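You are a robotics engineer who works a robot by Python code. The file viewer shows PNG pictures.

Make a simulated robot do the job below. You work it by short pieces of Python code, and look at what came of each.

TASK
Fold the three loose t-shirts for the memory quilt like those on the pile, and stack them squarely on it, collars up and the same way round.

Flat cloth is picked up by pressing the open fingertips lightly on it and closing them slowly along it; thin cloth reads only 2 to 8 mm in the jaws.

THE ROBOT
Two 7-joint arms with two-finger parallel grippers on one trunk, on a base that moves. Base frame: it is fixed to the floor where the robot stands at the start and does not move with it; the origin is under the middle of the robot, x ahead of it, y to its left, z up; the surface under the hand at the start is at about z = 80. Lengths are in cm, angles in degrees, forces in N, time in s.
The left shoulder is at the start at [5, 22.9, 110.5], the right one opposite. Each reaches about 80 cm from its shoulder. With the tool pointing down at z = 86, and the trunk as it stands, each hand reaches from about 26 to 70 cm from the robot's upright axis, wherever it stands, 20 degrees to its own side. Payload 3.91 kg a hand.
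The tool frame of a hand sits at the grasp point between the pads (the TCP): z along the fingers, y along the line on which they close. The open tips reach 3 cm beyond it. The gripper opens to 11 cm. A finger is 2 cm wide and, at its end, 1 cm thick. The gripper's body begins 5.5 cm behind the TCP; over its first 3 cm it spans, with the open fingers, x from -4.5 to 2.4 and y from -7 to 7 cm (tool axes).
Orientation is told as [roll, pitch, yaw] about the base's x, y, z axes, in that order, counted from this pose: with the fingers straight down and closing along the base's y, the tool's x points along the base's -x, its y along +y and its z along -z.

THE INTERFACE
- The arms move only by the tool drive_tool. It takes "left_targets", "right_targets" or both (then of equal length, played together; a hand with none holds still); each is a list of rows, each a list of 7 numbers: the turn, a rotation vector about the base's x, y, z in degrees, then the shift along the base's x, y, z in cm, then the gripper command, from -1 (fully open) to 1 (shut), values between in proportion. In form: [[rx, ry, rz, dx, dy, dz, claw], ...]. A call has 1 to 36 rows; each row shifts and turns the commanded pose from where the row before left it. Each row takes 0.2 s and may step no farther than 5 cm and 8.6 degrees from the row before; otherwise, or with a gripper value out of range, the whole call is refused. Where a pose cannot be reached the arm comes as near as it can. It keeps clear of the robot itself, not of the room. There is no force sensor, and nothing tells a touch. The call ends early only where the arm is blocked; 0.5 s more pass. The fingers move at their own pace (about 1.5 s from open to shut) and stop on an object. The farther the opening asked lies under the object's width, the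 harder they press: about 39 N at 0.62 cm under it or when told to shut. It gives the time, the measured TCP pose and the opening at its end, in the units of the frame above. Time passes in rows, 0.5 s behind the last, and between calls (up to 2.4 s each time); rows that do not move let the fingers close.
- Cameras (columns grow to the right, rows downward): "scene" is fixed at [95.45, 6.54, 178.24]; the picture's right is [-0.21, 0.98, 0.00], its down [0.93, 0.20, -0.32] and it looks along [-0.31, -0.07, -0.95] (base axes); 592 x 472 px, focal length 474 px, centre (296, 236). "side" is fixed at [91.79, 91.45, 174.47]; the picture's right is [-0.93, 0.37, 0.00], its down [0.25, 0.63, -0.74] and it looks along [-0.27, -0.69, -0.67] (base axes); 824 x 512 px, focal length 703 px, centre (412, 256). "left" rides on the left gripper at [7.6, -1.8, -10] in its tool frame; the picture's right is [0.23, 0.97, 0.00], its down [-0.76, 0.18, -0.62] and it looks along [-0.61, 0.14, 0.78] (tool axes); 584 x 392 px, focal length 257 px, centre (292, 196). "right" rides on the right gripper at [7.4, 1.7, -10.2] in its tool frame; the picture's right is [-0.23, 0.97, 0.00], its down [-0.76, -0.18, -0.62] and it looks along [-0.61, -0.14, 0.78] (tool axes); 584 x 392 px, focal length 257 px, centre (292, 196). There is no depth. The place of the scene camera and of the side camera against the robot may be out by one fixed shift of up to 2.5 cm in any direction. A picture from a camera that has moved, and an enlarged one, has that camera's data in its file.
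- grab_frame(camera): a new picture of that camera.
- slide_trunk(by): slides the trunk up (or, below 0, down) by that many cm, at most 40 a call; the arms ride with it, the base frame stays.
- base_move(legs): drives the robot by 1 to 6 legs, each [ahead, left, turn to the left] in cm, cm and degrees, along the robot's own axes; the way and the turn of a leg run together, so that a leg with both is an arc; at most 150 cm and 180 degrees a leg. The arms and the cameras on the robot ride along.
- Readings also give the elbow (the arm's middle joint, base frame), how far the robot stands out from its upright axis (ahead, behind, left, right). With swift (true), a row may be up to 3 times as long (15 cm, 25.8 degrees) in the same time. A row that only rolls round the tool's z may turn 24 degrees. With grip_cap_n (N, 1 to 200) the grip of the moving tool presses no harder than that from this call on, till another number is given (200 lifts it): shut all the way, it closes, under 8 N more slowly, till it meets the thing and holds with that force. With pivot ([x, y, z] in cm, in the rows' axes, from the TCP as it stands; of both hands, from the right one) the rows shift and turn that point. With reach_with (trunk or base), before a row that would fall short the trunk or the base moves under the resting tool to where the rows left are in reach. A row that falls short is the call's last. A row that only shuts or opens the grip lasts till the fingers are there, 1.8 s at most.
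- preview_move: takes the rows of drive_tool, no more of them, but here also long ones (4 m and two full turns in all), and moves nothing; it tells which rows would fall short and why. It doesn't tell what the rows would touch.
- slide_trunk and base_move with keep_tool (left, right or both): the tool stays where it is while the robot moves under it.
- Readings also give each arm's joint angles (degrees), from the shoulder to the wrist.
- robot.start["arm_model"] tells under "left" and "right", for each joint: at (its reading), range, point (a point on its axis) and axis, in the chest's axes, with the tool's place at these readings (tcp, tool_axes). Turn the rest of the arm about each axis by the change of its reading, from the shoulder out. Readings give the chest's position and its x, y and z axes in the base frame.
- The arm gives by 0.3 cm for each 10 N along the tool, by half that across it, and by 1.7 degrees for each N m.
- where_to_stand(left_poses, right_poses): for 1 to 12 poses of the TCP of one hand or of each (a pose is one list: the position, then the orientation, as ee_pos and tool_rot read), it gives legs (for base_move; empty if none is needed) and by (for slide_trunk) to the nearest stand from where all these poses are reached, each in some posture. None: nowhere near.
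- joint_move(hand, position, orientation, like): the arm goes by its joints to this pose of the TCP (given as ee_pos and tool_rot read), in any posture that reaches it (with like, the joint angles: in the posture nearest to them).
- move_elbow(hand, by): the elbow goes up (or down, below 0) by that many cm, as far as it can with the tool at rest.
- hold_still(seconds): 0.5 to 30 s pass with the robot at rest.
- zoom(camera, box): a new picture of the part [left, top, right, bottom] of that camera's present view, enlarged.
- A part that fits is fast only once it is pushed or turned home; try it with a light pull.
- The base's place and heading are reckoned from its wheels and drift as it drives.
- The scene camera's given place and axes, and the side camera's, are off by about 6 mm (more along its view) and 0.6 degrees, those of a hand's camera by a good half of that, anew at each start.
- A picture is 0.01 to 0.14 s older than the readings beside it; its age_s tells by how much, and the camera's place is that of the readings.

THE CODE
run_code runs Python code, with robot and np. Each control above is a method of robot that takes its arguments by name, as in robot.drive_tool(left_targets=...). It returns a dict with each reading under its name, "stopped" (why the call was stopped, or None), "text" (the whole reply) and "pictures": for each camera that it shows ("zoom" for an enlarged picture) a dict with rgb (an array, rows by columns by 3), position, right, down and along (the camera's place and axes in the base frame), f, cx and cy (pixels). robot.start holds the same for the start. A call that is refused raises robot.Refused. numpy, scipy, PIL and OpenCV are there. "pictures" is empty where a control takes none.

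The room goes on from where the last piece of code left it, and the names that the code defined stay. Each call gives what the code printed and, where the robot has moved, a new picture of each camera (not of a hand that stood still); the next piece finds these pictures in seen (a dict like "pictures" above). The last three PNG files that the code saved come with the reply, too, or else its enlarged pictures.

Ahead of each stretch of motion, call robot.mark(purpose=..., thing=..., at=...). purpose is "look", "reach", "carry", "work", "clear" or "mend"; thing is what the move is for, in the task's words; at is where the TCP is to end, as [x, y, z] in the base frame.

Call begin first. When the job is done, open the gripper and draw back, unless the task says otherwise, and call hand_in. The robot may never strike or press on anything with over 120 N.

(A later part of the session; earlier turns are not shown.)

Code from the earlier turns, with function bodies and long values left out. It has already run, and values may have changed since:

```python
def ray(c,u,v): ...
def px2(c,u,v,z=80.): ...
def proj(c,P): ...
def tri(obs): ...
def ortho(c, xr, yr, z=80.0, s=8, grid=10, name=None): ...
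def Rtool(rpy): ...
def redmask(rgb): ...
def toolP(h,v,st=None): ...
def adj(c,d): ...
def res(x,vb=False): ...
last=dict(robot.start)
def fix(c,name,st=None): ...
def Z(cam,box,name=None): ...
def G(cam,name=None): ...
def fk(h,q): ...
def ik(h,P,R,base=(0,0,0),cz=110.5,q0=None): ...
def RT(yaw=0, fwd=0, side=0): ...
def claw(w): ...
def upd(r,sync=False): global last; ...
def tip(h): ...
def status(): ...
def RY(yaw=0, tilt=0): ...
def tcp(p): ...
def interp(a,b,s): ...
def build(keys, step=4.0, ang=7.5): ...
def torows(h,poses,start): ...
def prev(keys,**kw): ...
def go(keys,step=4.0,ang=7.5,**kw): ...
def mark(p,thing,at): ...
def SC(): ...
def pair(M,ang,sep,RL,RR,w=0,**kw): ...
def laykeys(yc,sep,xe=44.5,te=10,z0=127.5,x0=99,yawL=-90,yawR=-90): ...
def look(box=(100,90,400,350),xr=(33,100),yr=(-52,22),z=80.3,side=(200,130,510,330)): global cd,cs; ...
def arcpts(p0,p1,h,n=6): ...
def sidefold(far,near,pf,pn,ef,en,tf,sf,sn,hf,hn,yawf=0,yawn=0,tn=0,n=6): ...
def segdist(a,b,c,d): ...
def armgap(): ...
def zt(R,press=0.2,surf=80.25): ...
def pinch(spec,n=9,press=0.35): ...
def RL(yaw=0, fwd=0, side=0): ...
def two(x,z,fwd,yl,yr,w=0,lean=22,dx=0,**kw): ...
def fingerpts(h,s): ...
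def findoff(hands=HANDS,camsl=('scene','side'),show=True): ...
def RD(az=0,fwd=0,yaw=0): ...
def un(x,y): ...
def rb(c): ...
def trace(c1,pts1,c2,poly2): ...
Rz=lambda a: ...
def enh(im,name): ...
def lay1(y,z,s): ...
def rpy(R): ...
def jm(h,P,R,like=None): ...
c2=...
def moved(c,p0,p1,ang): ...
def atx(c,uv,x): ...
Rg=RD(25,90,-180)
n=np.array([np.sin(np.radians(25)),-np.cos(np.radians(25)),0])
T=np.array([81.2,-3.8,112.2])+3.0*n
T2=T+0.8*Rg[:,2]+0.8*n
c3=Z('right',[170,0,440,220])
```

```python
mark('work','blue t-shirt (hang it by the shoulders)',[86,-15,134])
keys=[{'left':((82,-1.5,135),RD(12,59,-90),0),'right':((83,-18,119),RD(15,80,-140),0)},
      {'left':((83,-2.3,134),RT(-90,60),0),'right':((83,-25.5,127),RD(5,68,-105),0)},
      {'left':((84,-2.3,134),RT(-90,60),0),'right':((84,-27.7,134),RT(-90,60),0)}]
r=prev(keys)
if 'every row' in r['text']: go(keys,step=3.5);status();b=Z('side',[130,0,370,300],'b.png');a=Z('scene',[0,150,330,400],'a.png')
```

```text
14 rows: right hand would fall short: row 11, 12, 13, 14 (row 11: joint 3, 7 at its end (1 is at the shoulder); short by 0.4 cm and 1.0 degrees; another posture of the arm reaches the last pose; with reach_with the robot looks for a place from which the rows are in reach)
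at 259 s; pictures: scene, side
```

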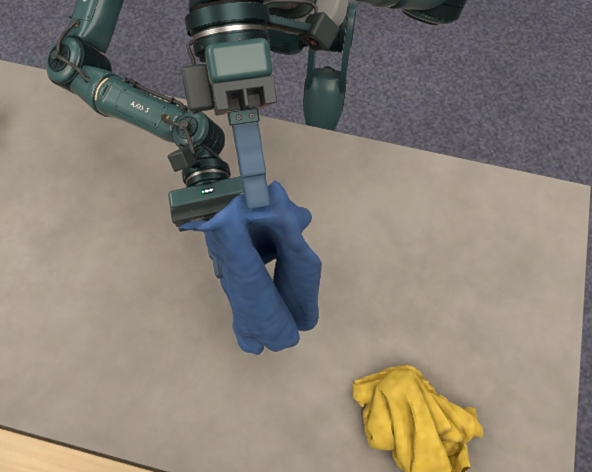

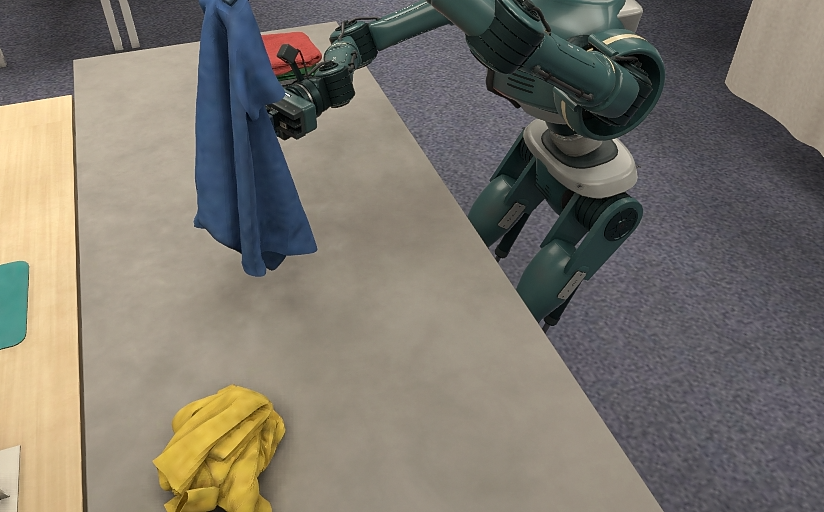

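```python
for azm in(60,72):
    keys=[{'left':((81.5,-1.5,135),RD(15,59,-90),0),'right':((82,-14,116),RD(azm,92,-175),0)},
      {'left':((82,-2,134.5),RD(5,59,-90),0),'right':((82,-21,121),RD(azm,62,-165),0)},
      {'left':((83,-2.3,134),RT(-90,60),0),'right':((83,-25.5,127),RD(25,55,-118),0)},
      {'left':((84,-2.3,134),RT(-90,60),0),'right':((84,-27.7,134),RT(-90,60),0)}]
    r=prev(keys)
    if 'every row' in r['text']:break
if 'every row' in r['text']: go(keys,step=3.5);status();b=Z('side',[130,0,370,300],'b.png');a=Z('scene',[0,150,330,400],'a.png')
```

```text
20 rows: every row is in reach
left tip [ 84.19  -2.23 134.01] cmd [ 84.   -2.3 134. ] rot [60.2, 0.3, -89.9] w 0.31 q [117.3, 21.4, -75.2, 65.1, 61.7, -78.8, -48.0] elbow [47.53, 16.06, 128.45]
right tip [ 84.05 -27.57 134.05] cmd [ 84.  -27.7 134. ] rot [59.7, 0.2, -90.4] w 0.26 q [148.5, 8.5, -137.9, 63.2, -65.3, 48.2, -43.6] elbow [39.64, -42.89, 139.84]
t 266.3 base [17.16, -16.41, 0.5] chest [16.89, -16.67, 114.45]
at 267 s; pictures: scene, right, left, side, b.png, a.png
```

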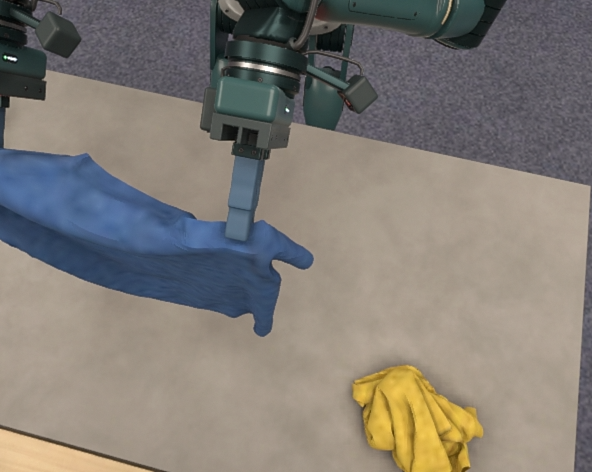

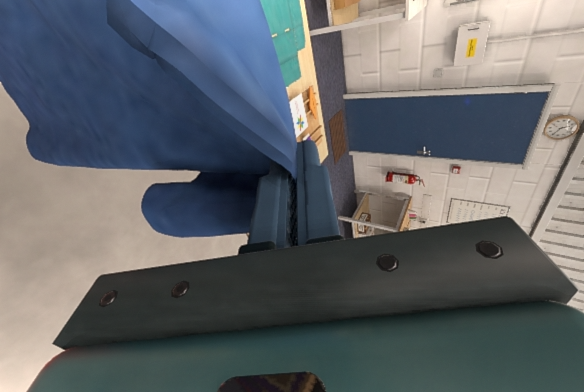

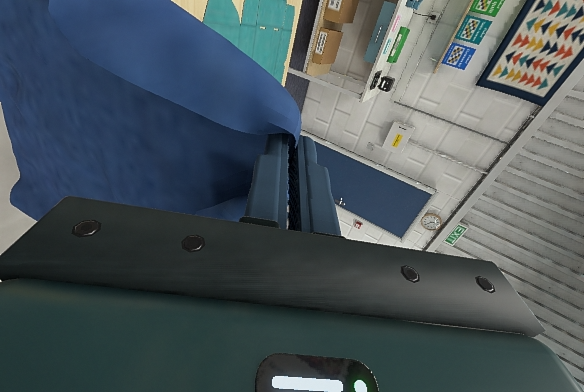

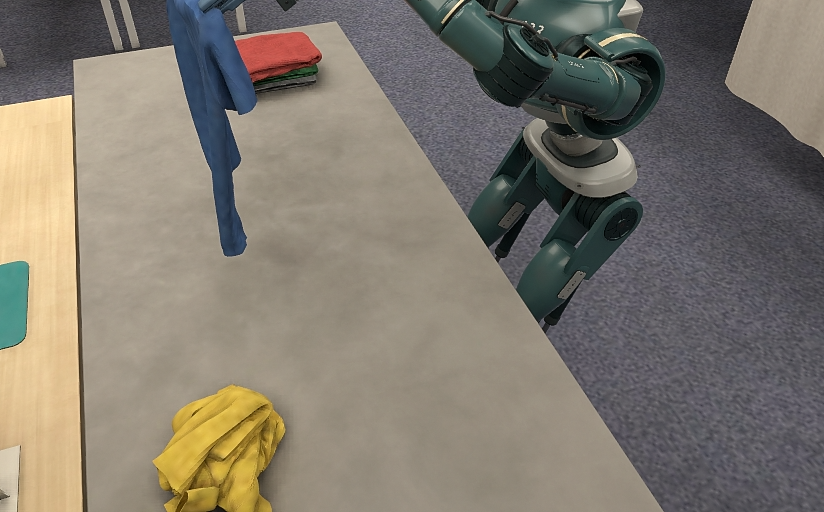

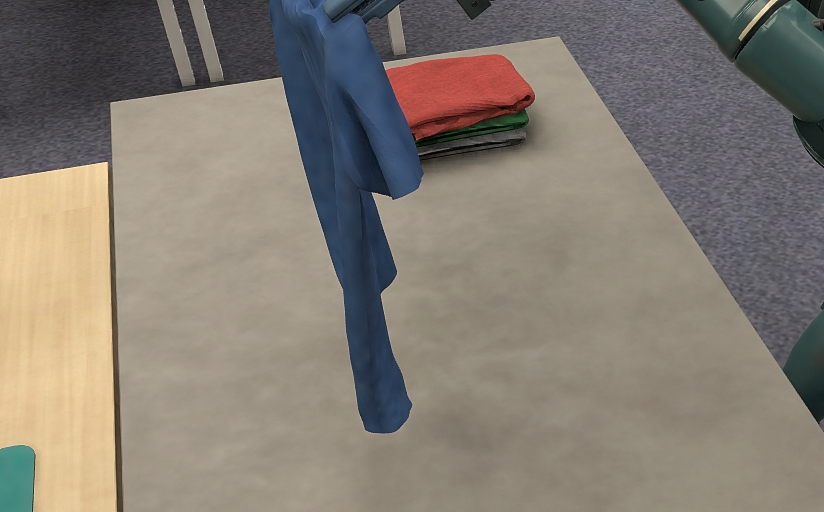

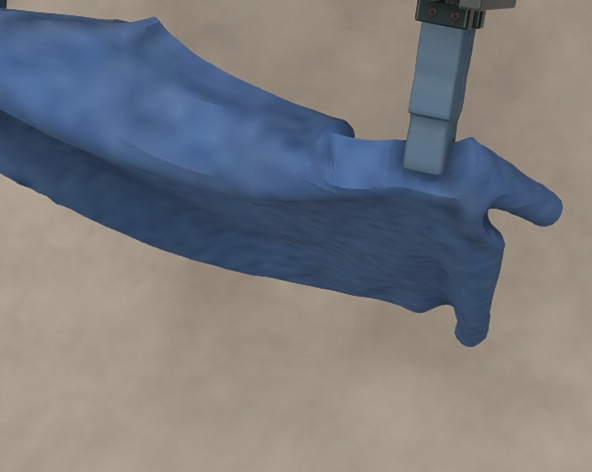

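```python
def laykeys(yc,sep,xe=45,te=10,z0=125,x0=96):
    P=[(x0,z0,60),(x0-5,z0-5,60),(71,102,48),(56,89,28),(xe+4,83.5,te+5),(xe,81.3,te)]
    return [pair((x,yc,z),-90,sep,RT(-90,t),RT(-90,t)) for x,z,t in P]
keys=laykeys(-15,26.8,45.5,8)
r=prev(keys)
if 'every row' in r['text']:
    mark('carry','blue t-shirt (lay it face down)',[45.5,-15,84.3]);go(keys);status();look()
```

```text
22 rows: every row is in reach
left tip [45.46 -1.68 81.28] cmd [45.5 -1.6 81.3] rot [8.1, 0.1, -90.0] w 0.32 q [70.8, 48.1, -100.5, 139.3, 54.5, -84.7, 4.1] elbow [42.05, 28.29, 107.01]
right tip [ 45.41 -28.42  81.34] cmd [ 45.5 -28.4  81.3] rot [7.9, 0.0, -90.2] w 0.26 q [100.1, 29.3, -129.5, 137.2, -119.0, 63.6, 24.9] elbow [49.63, -52.96, 118.26]
t 272.8 base [17.16, -16.42, 0.5] chest [16.93, -16.63, 114.62]
at 273 s; pictures: scene, right, left, side, a.png, b.png
```

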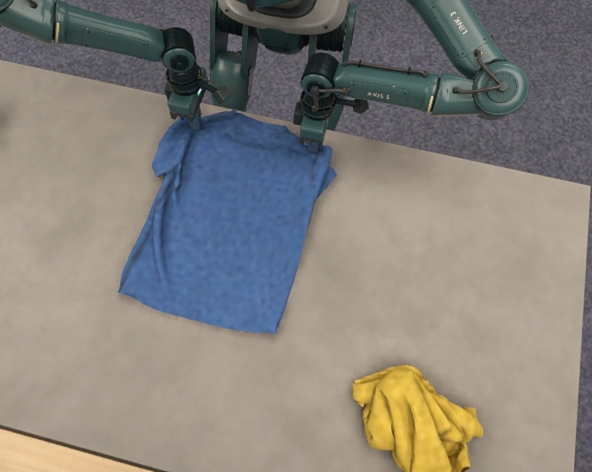

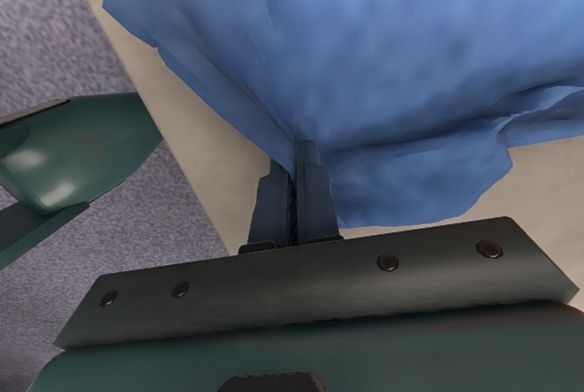

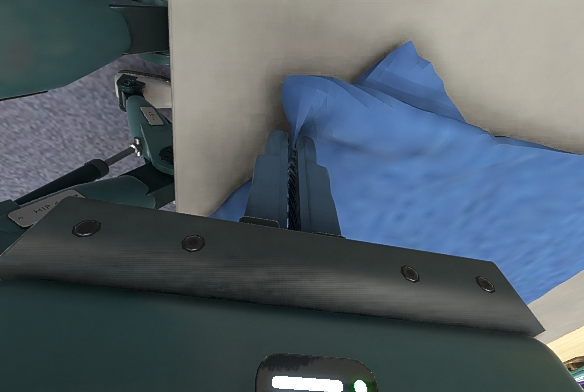

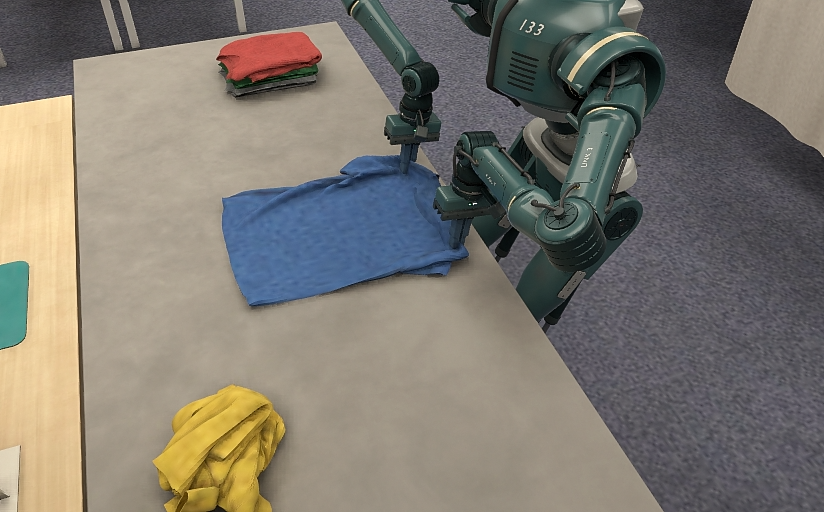

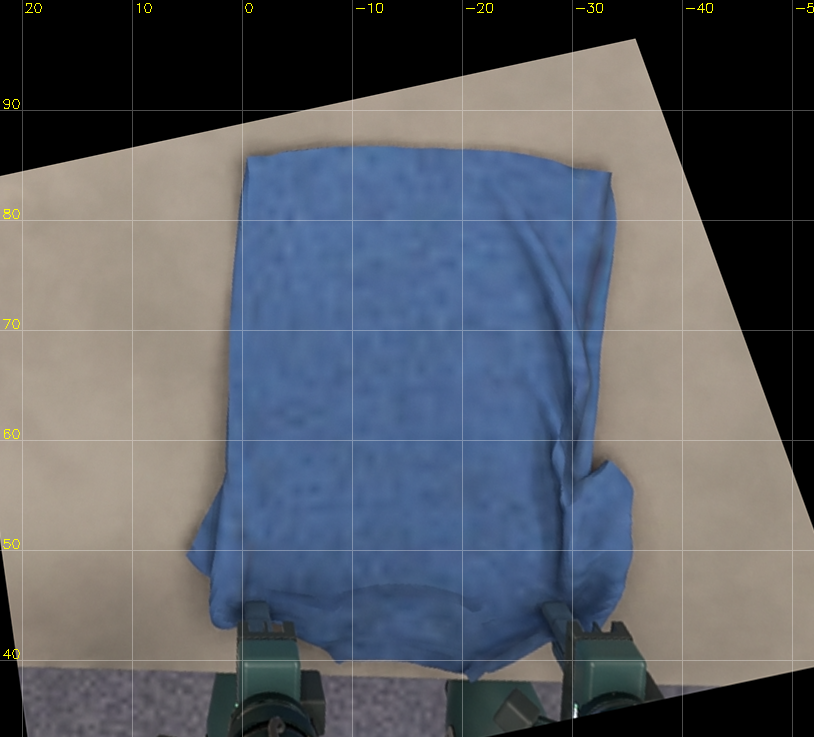

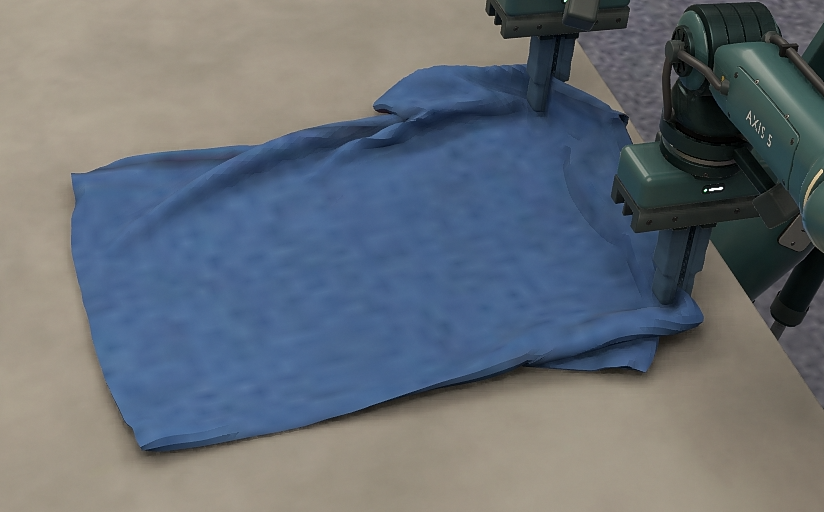

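```python
mark('clear','blue t-shirt',[48,-15,94])
go([{'left':((45.0,-1.6,81.8),None,3.5),'right':((45.0,-28.4,81.8),None,3.5),'n':3},
    {'left':((43.5,-1.6,84),RT(-90,3),4.5),'right':((43.5,-28.4,84),RT(-90,3),4.5),'n':2},
    {'left':((48,14,90),RT(-75,0,-10),4.5),'right':((48,-44,90),RT(-75,0,10),4.5)}])
look();c=Z('scene',[145,95,345,215]);enh(c['rgb'],'c.png')
```

```text
at 276 s; pictures: scene, right, left, side, a.png, b.png, c.png
```

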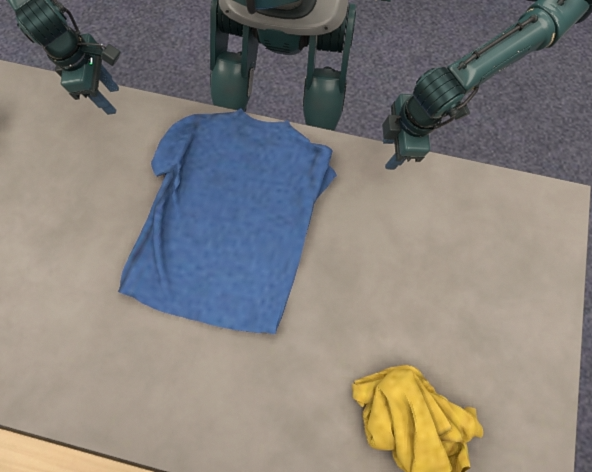

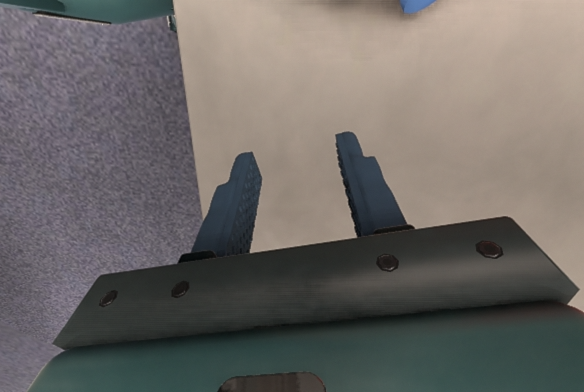

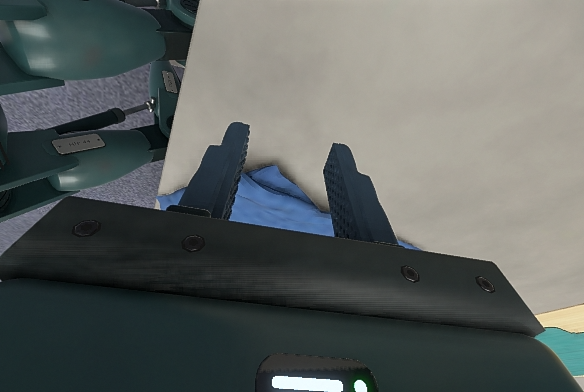

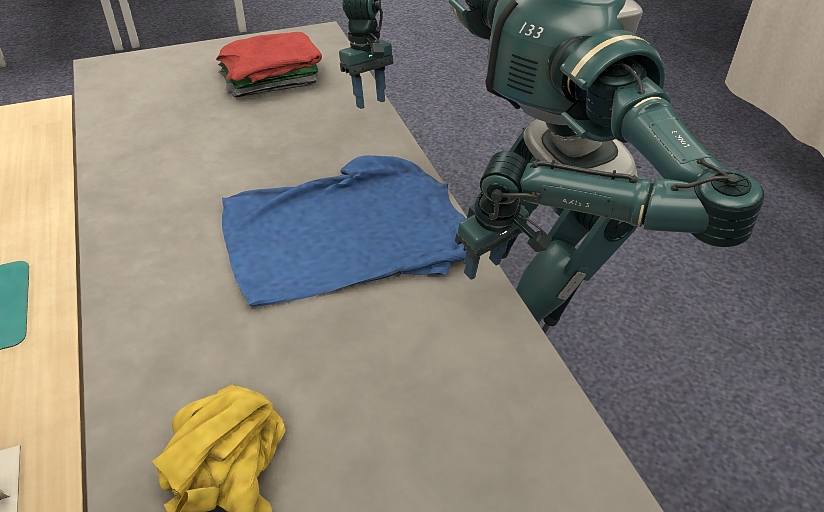

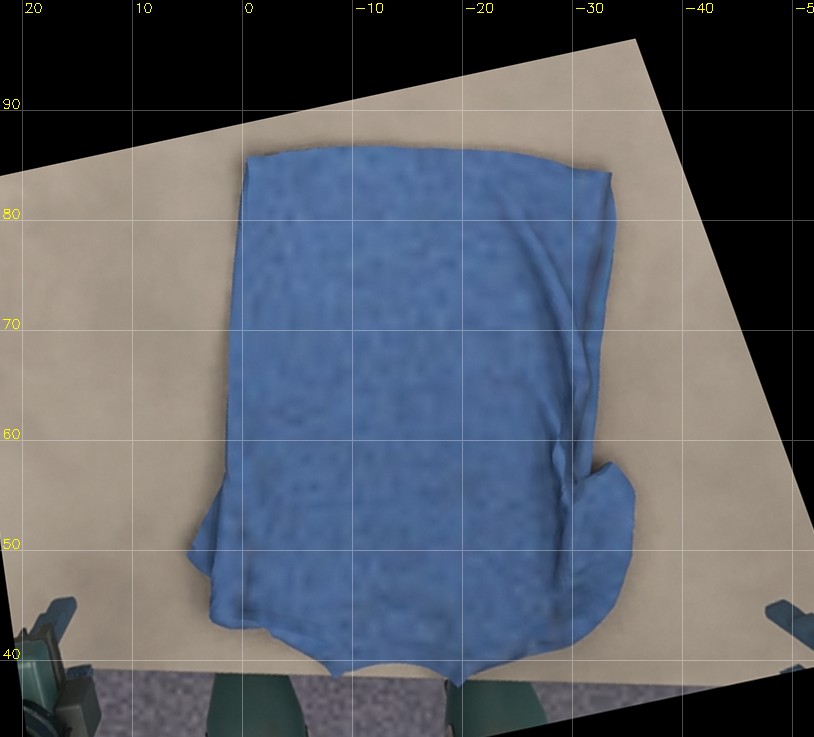

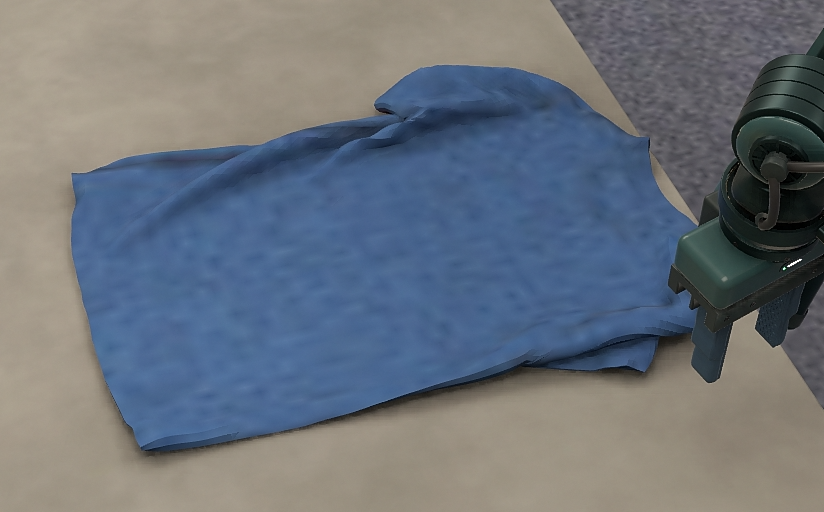

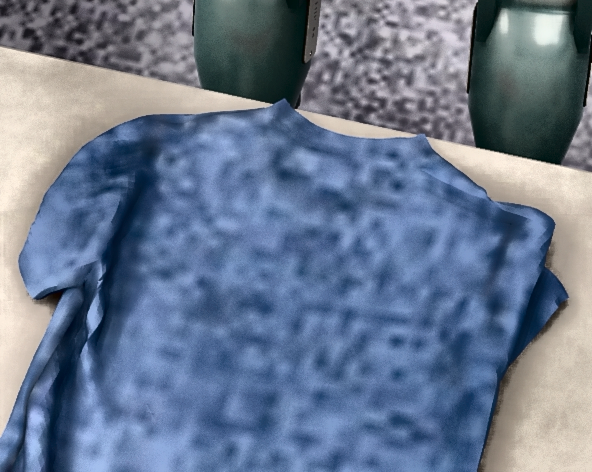

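```python
mark('reach','blue t-shirt left hem corner and sleeve',[84.5,-2.5,86])
upd(robot.base_move(legs=[[2.8,6.3,-0.4]]),True)
upd(robot.slide_trunk(by=10.5),True)
OFF=findoff(camsl=('scene',),show=False);print(OFF)
pf=np.array([83.6,-2.6,0])+OFF;pn=np.array([50.6,3.9,0])+OFF
keys=[{'left':((68,12,94),RT(-30,28),4.3),'right':((51,-16,92),RT(-90,0,20),4.5)},
    {'left':(pf+[-2,1,87],RT(0,28),4.3),'right':(pn+[0,-3,87],RT(-90,0,22),4.5)},
    {'left':(pf+[0,0,83],None,4.3),'right':(pn+[0,0,83.5],None,4.5),'n':2}]
r=prev(keys)
if 'every row' in r['text']: go(keys);status();print(armgap());c=Z('right',[150,0,450,220],'c.png')
```

```text
[ 1.  -0.4  0. ]
15 rows: every row is in reach
left tip [84.5  -3.07 83.06] cmd [84.6 -3.  83. ] rot [0.2, -28.1, -0.2] w 4.34 q [62.7, 9.4, -83.4, 52.4, 43.8, -56.8, 54.1] elbow [52.47, 15.8, 110.92]
right tip [51.52  3.41 83.5 ] cmd [51.6  3.5 83.5] rot [-0.1, 21.8, -90.0] w 4.56 q [74.9, 1.7, -114.1, 94.9, -113.7, 46.4, 12.9] elbow [54.39, -32.27, 115.8]
t 282.4 base [19.78, -10.02, 0.1] chest [19.81, -10.29, 124.64]
16.3
at 282 s; pictures: scene, right, left, side, c.png
```

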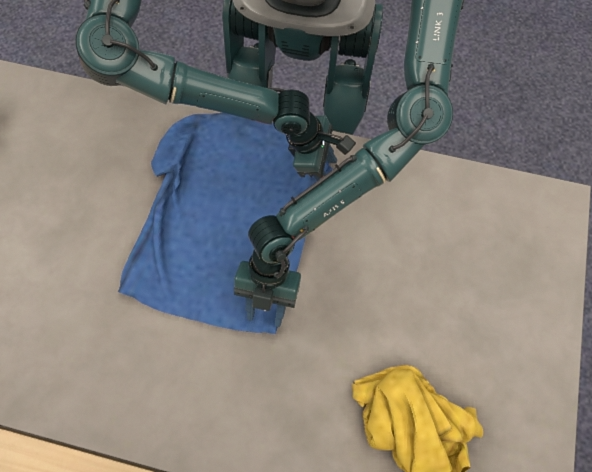

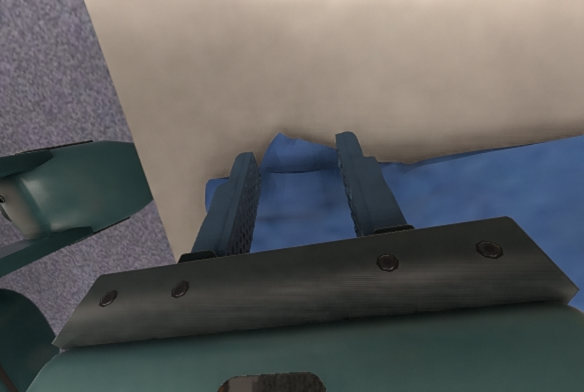

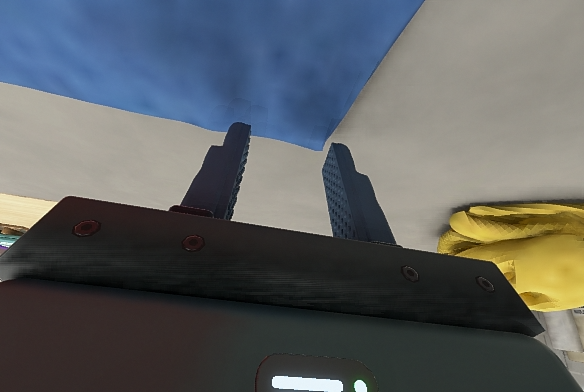

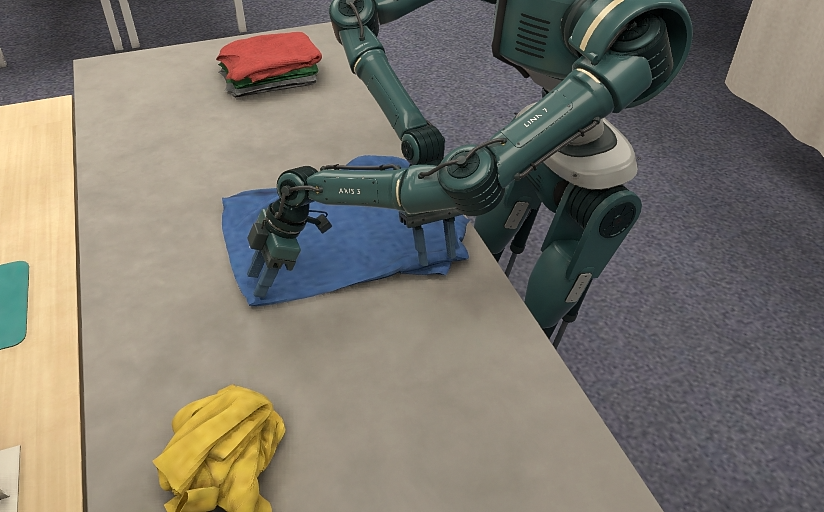

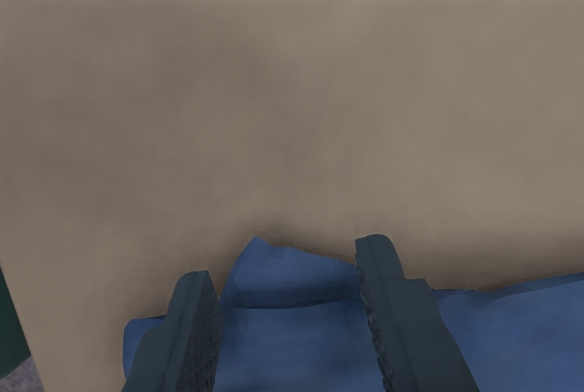

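```python
C=SC()
print(px2(c,256,236,80.5),px2(c,352,266,80.5),px2(c,228,285,80.5),'upper',px2(c,300,306,81.3),'hem',px2(C['left'],322,151,80.5),px2(C['left'],365,80,80.5))
```

```text
[50.29125018  4.9000159  80.5       ] [53.62587205  3.10477472 80.5       ] [48.80587057  3.30090495 80.5       ] upper [51.4759777   2.12101022 81.3       ] hem [87.40194132 -0.18914173 80.5       ] [ 8.08842528e+01 -5.25134968e-02  8.05000000e+01]
at 282 s; pictures: none, as the robot has not moved
```

```python
pinch({'left':((85.0,-2.8),(0,-1.0),80.3),'right':((51.0,3.6),(0,0),80.15)},n=8);status()
a=Z('left',[180,60,420,220],'a.png');b=Z('right',[180,60,420,220],'b.png')
```

```text
left tip [85.03 -3.68 80.73] cmd [85.  -3.8 80.5] rot [-0.1, -28.4, 0.0] w 0.4 q [60.9, 5.4, -83.1, 44.7, 43.1, -52.6, 52.2] elbow [52.08, 13.54, 109.66]
right tip [50.9   3.7  80.69] cmd [51.    3.6  80.25] rot [0.0, 22.1, -89.8] w 0.44 q [71.0, 0.6, -115.8, 91.5, -117.0, 44.4, 12.9] elbow [53.8, -31.67, 113.62]
t 284.7 base [19.78, -10.02, 0.1] chest [19.79, -10.27, 124.76]
at 285 s; pictures: scene, right, left, side, a.png, b.png
```

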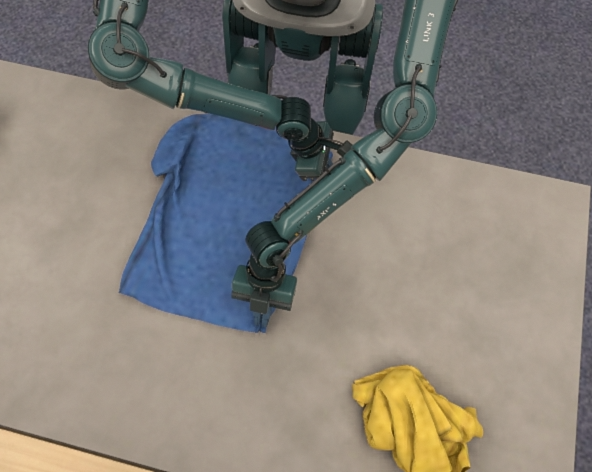

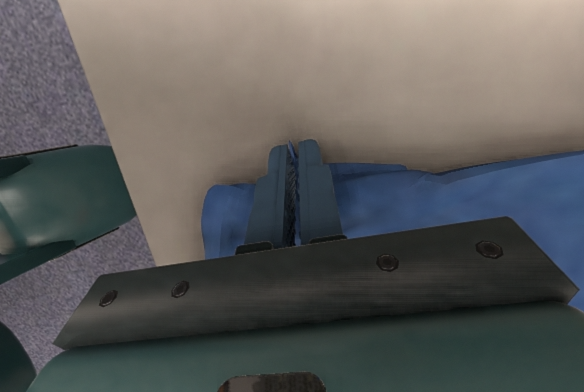

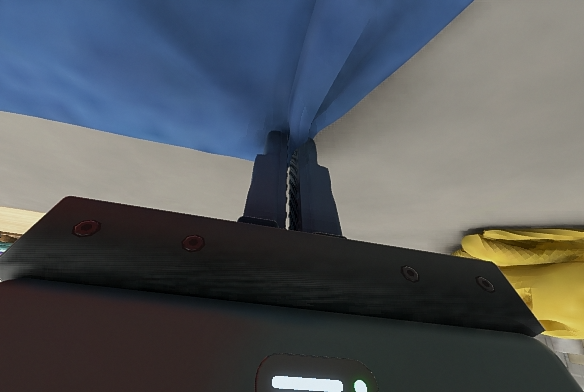

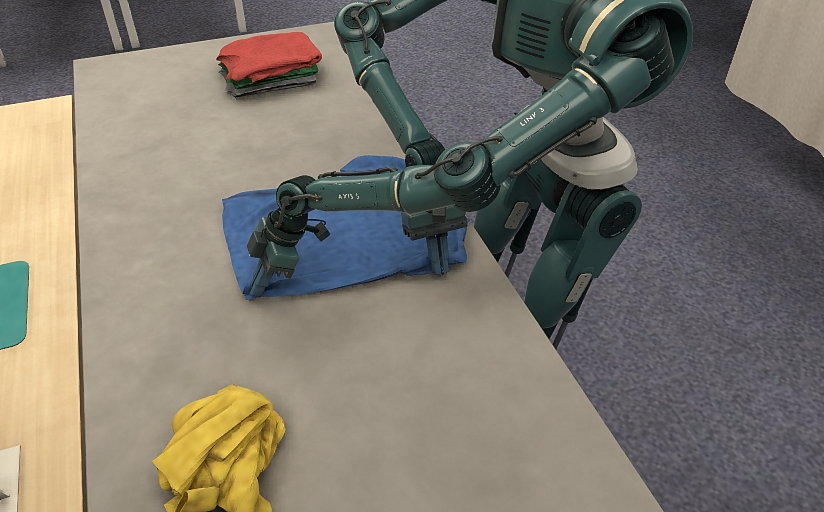

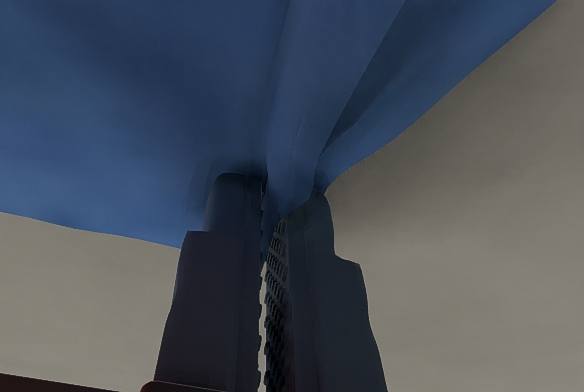

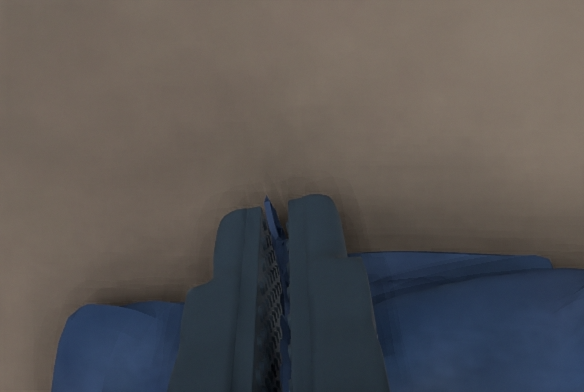

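```python
mark('work','blue t-shirt left side fold',[50.5,-20,86])
keys=[{'left':((85,-3.8,81.5),None,0),'right':((50.8,7,82.5),RT(-90,0,28),0)},
      {'left':((85,-3.8,82.5),None,0),'right':((50.6,9.5,86.5),RT(-90,0,36),0)},
      {'left':((85,-4.2,83.5),RT(0,28,3),0),'right':((50.5,6,91.5),RT(-90,0,40),0)},
      {'left':((85,-5.2,84),RT(0,28,6),0),'right':((50.5,-2,95.5),RT(-90,0,42),0)}]
r=prev(keys)
if 'every row' in r['text']: go(keys,step=3);status();print(armgap());b=Z('side',[200,130,510,330],'b.png');c=Z('right',[100,0,500,260],'c.png')
```

```text
8 rows: every row is in reach
left tip [84.98 -5.14 83.95] cmd [85.  -5.2 84. ] rot [6.9, -27.9, -3.2] w 0.38 q [65.3, 2.5, -86.5, 46.3, 42.9, -61.2, 54.6] elbow [52.94, 11.85, 111.81]
right tip [50.46 -2.08 95.58] cmd [50.5 -2.  95.5] rot [0.1, 42.0, -90.2] w 0.43 q [81.2, 27.3, -107.7, 122.2, -119.0, 35.0, 14.9] elbow [52.53, -45.84, 119.78]
t 287.3 base [19.78, -10.02, 0.1] chest [19.79, -10.23, 124.6]
17.4
at 288 s; pictures: scene, right, left, side, b.png, c.png
```

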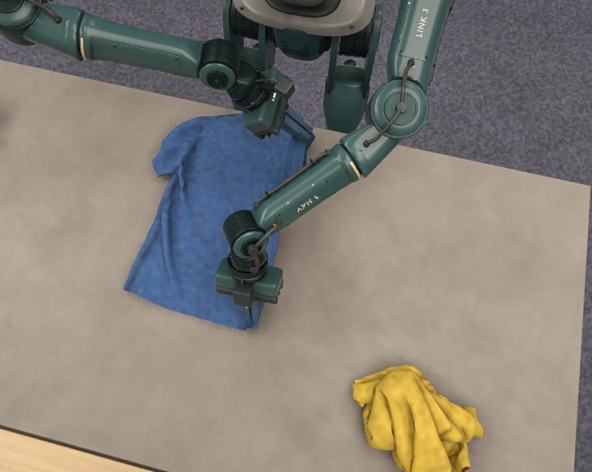

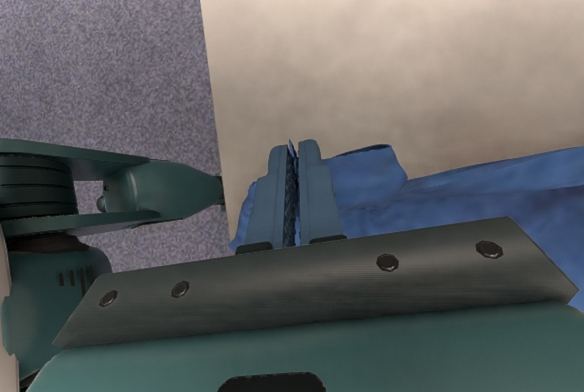

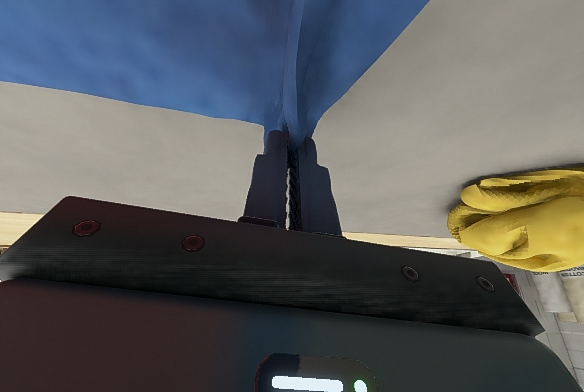

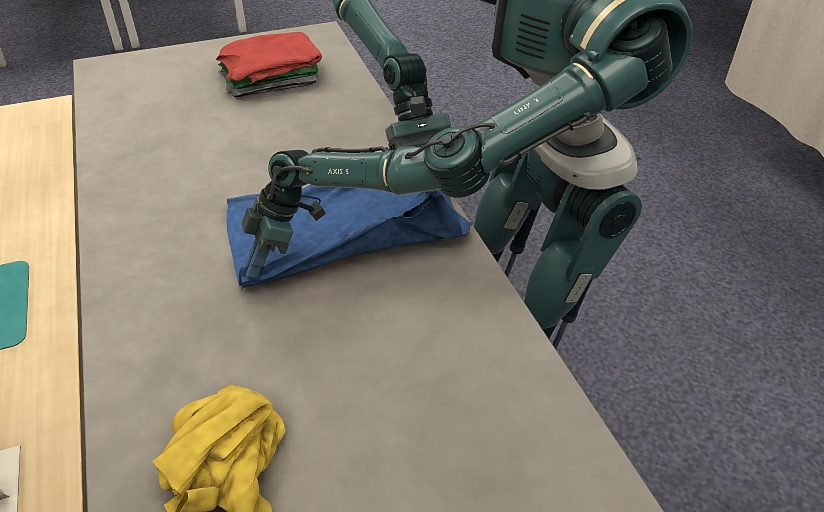

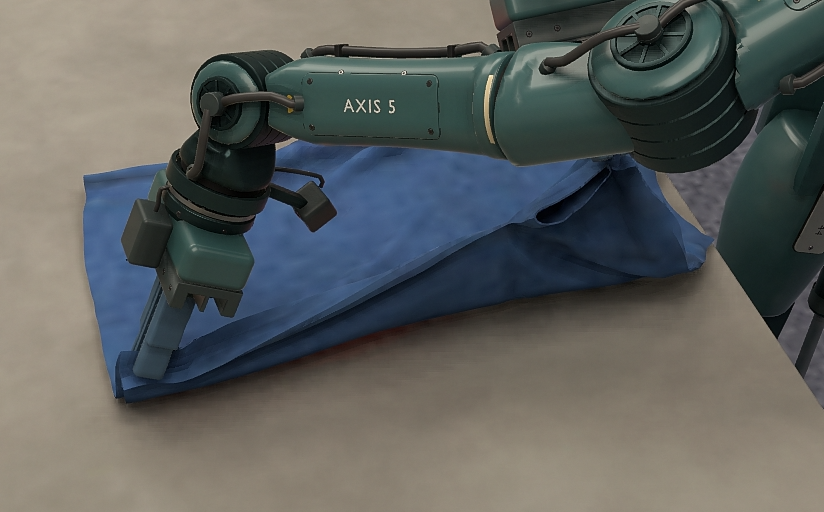

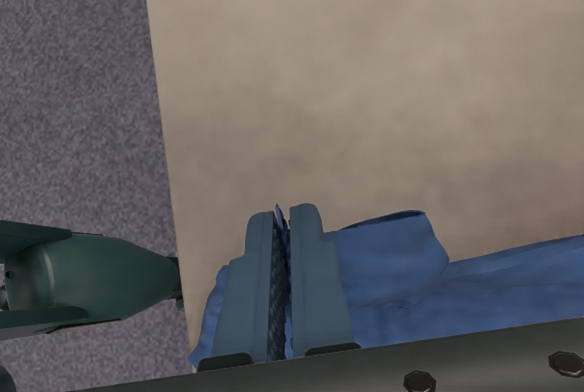

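```python
keys=[{'left':((85,-6.3,83.8),RT(0,29,8),0),'right':((50.5,-10,94),RT(-90,0,44),0)},
      {'left':((85,-7.4,83.1),RT(0,29,10),0),'right':((50.5,-16,89),RT(-90,0,46),0)},
      {'left':((85,-8.3,82.0),RT(0,29,12),0),'right':((50.5,-19,82.6),RT(-90,0,48),0)}]
r=prev(keys)
if 'every row' in r['text']: go(keys,step=3);status();look()
```

```text
7 rows: every row is in reach
left tip [84.95 -8.1  81.96] cmd [85.  -8.3 82. ] rot [13.8, -28.5, -6.5] w 0.38 q [64.0, -11.0, -88.8, 27.3, 39.8, -58.8, 52.3] elbow [51.7, 4.77, 111.3]
right tip [ 50.54 -18.84  82.61] cmd [ 50.5 -19.   82.6] rot [0.0, 48.1, -90.1] w 0.49 q [63.1, 55.6, -114.4, 111.9, -70.9, 16.3, -67.6] elbow [41.25, -57.78, 115.57]
t 290.1 base [19.78, -10.02, 0.1] chest [19.74, -10.27, 124.58]
at 290 s; pictures: scene, right, left, side, a.png, b.png
```

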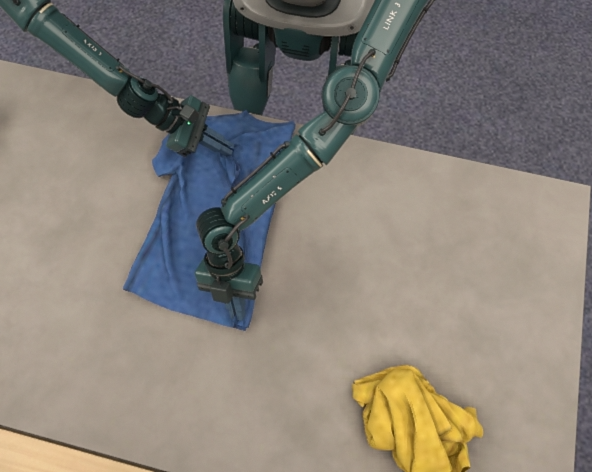

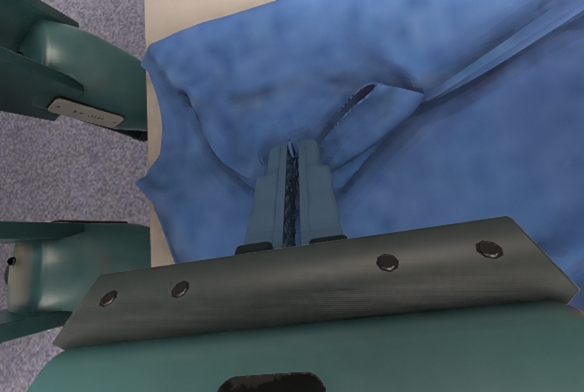

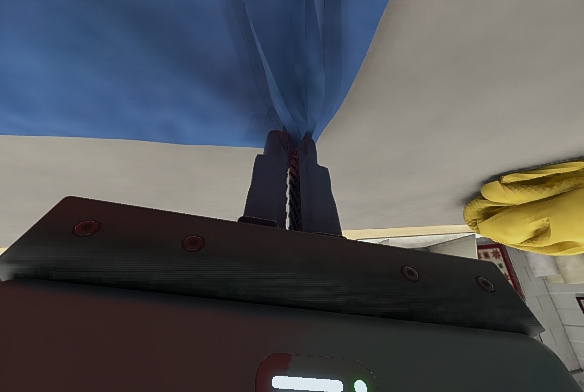

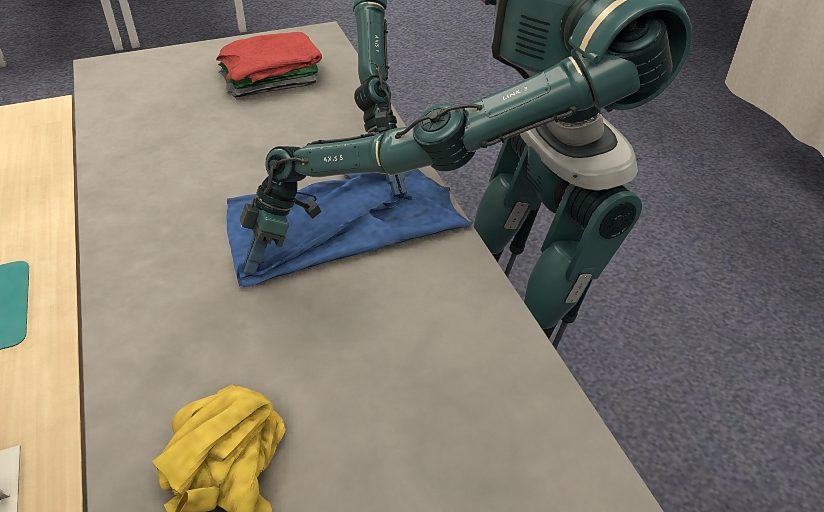

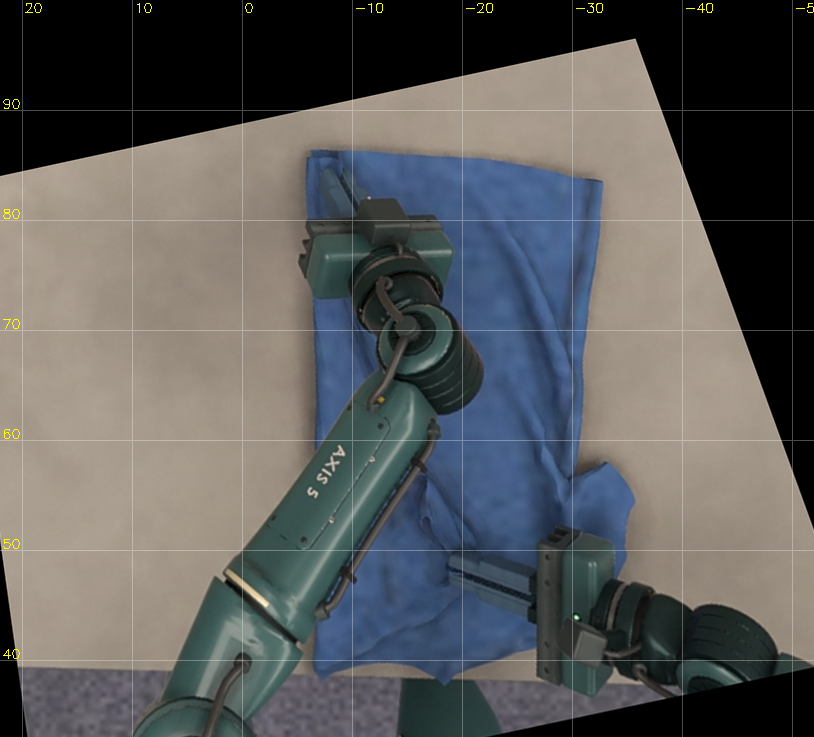

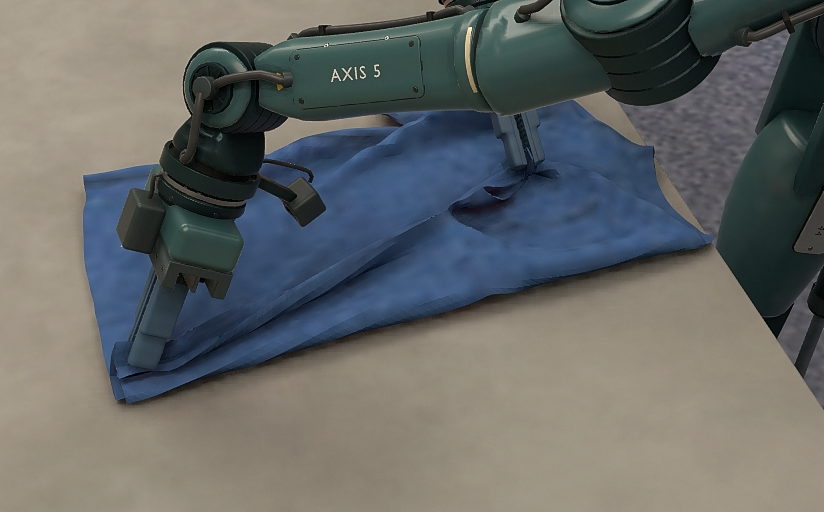

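```python
mark('mend','blue t-shirt left side fold',[50.5,-13,86])
keys=[{'right':((50.5,-14,89),RT(-90,0,44),0)},{'right':((50.5,-6,91.5),RT(-90,0,38),0)},{'right':((50.5,2,87.5),RT(-90,0,34),0)},
      {'right':((50.5,-3,88.8),RT(-90,0,38),0)},{'right':((50.5,-9,87),RT(-90,0,44),0)},{'right':((50.5,-12.8,82.8),RT(-90,0,48),0)}]
r=prev(keys)
if 'every row' in r['text']: go(keys,step=3);status();look()
```

```text
15 rows: every row is in reach
left tip [84.86 -8.29 82.  ] cmd [85.  -8.3 82. ] rot [13.6, -28.5, -6.5] w 0.38 q [63.8, -11.6, -88.8, 26.2, 39.8, -58.3, 52.1] elbow [51.65, 4.32, 111.55]
right tip [ 50.44 -12.82  82.9 ] cmd [ 50.5 -12.8  82.8] rot [0.2, 48.2, -89.9] w 0.46 q [72.2, 42.0, -126.0, 111.8, -104.1, 6.2, -24.5] elbow [47.42, -52.82, 116.17]
t 294.1 base [19.78, -10.02, 0.1] chest [19.83, -10.19, 124.72]
at 294 s; pictures: scene, right, side, a.png, b.png
```

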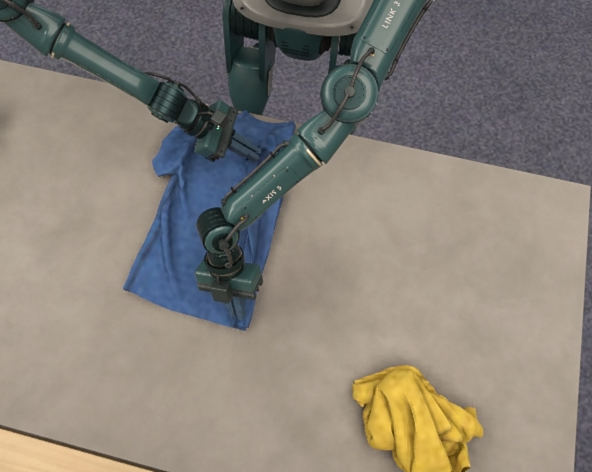

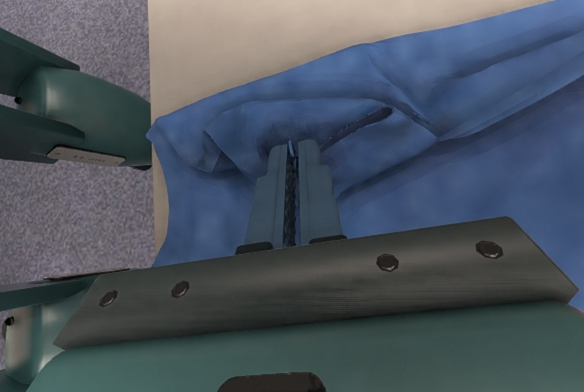

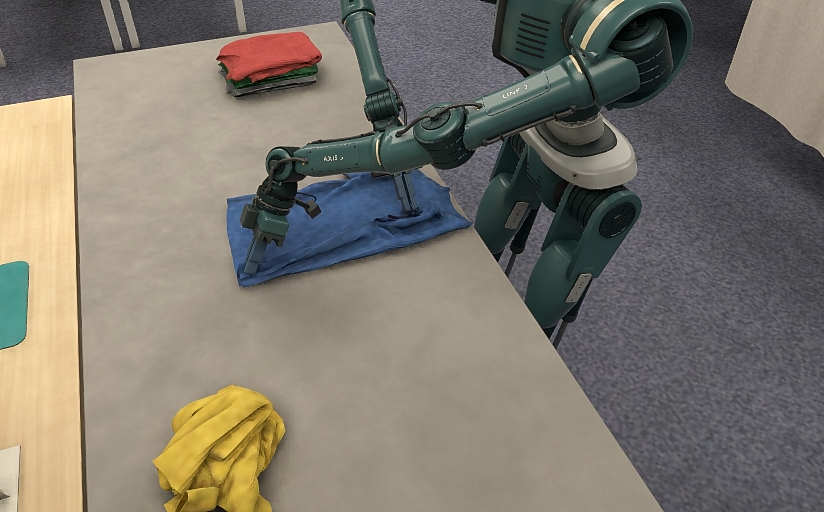

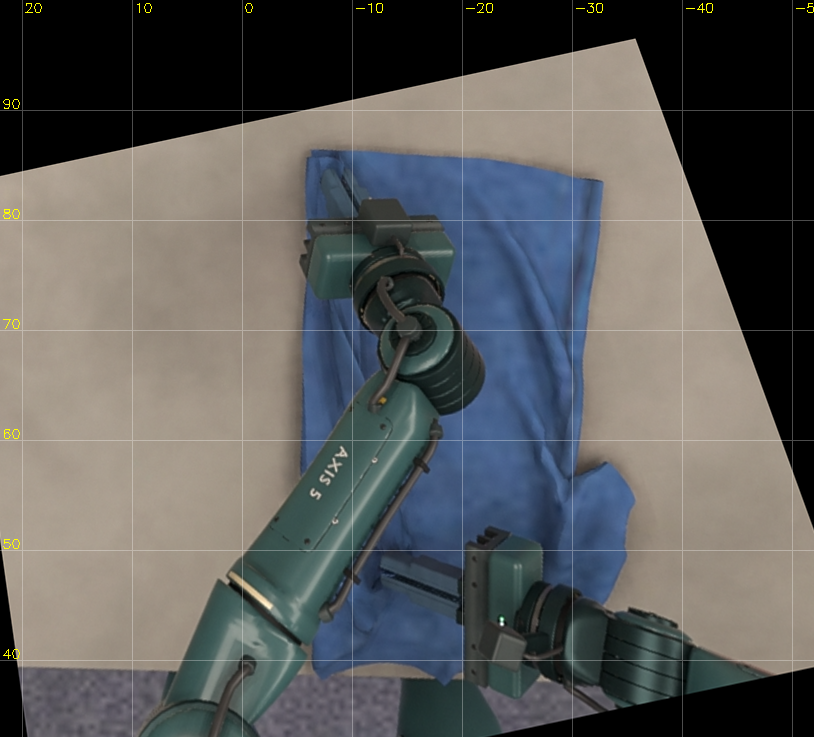

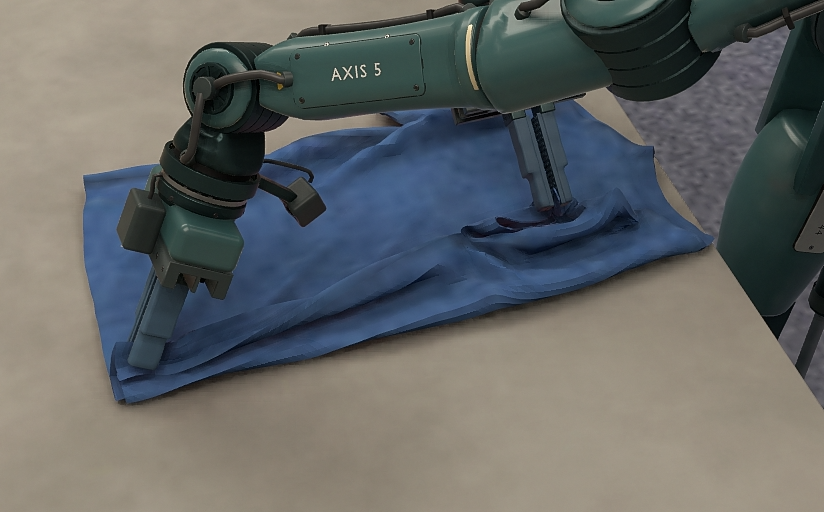

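```python
keys=[{'right':((50.5,-7,86),RT(-90,0,44),0)},{'right':((50.5,1,86),RT(-90,0,38),0)},{'right':((50.5,8,82.2),RT(-90,0,34),0)}]
r=prev(keys)
if 'every row' in r['text']: go(keys,step=3);status();print(armgap());look();c=Z('right',[100,0,500,260],'c.png')
```

```text
8 rows: every row is in reach
left tip [84.84 -8.29 82.01] cmd [85.  -8.3 82. ] rot [13.6, -28.5, -6.5] w 0.38 q [63.8, -11.8, -88.8, 25.8, 39.8, -58.1, 52.0] elbow [51.69, 4.33, 111.77]
right tip [50.55  8.   82.36] cmd [50.5  8.  82.2] rot [0.1, 34.0, -90.1] w 0.46 q [59.0, 4.0, -103.6, 91.2, -126.2, 43.1, 7.0] elbow [51.29, -33.4, 108.44]
t 296.6 base [19.78, -10.02, 0.1] chest [19.87, -10.18, 124.83]
11.7
at 297 s; pictures: scene, right, side, a.png, b.png, c.png
```

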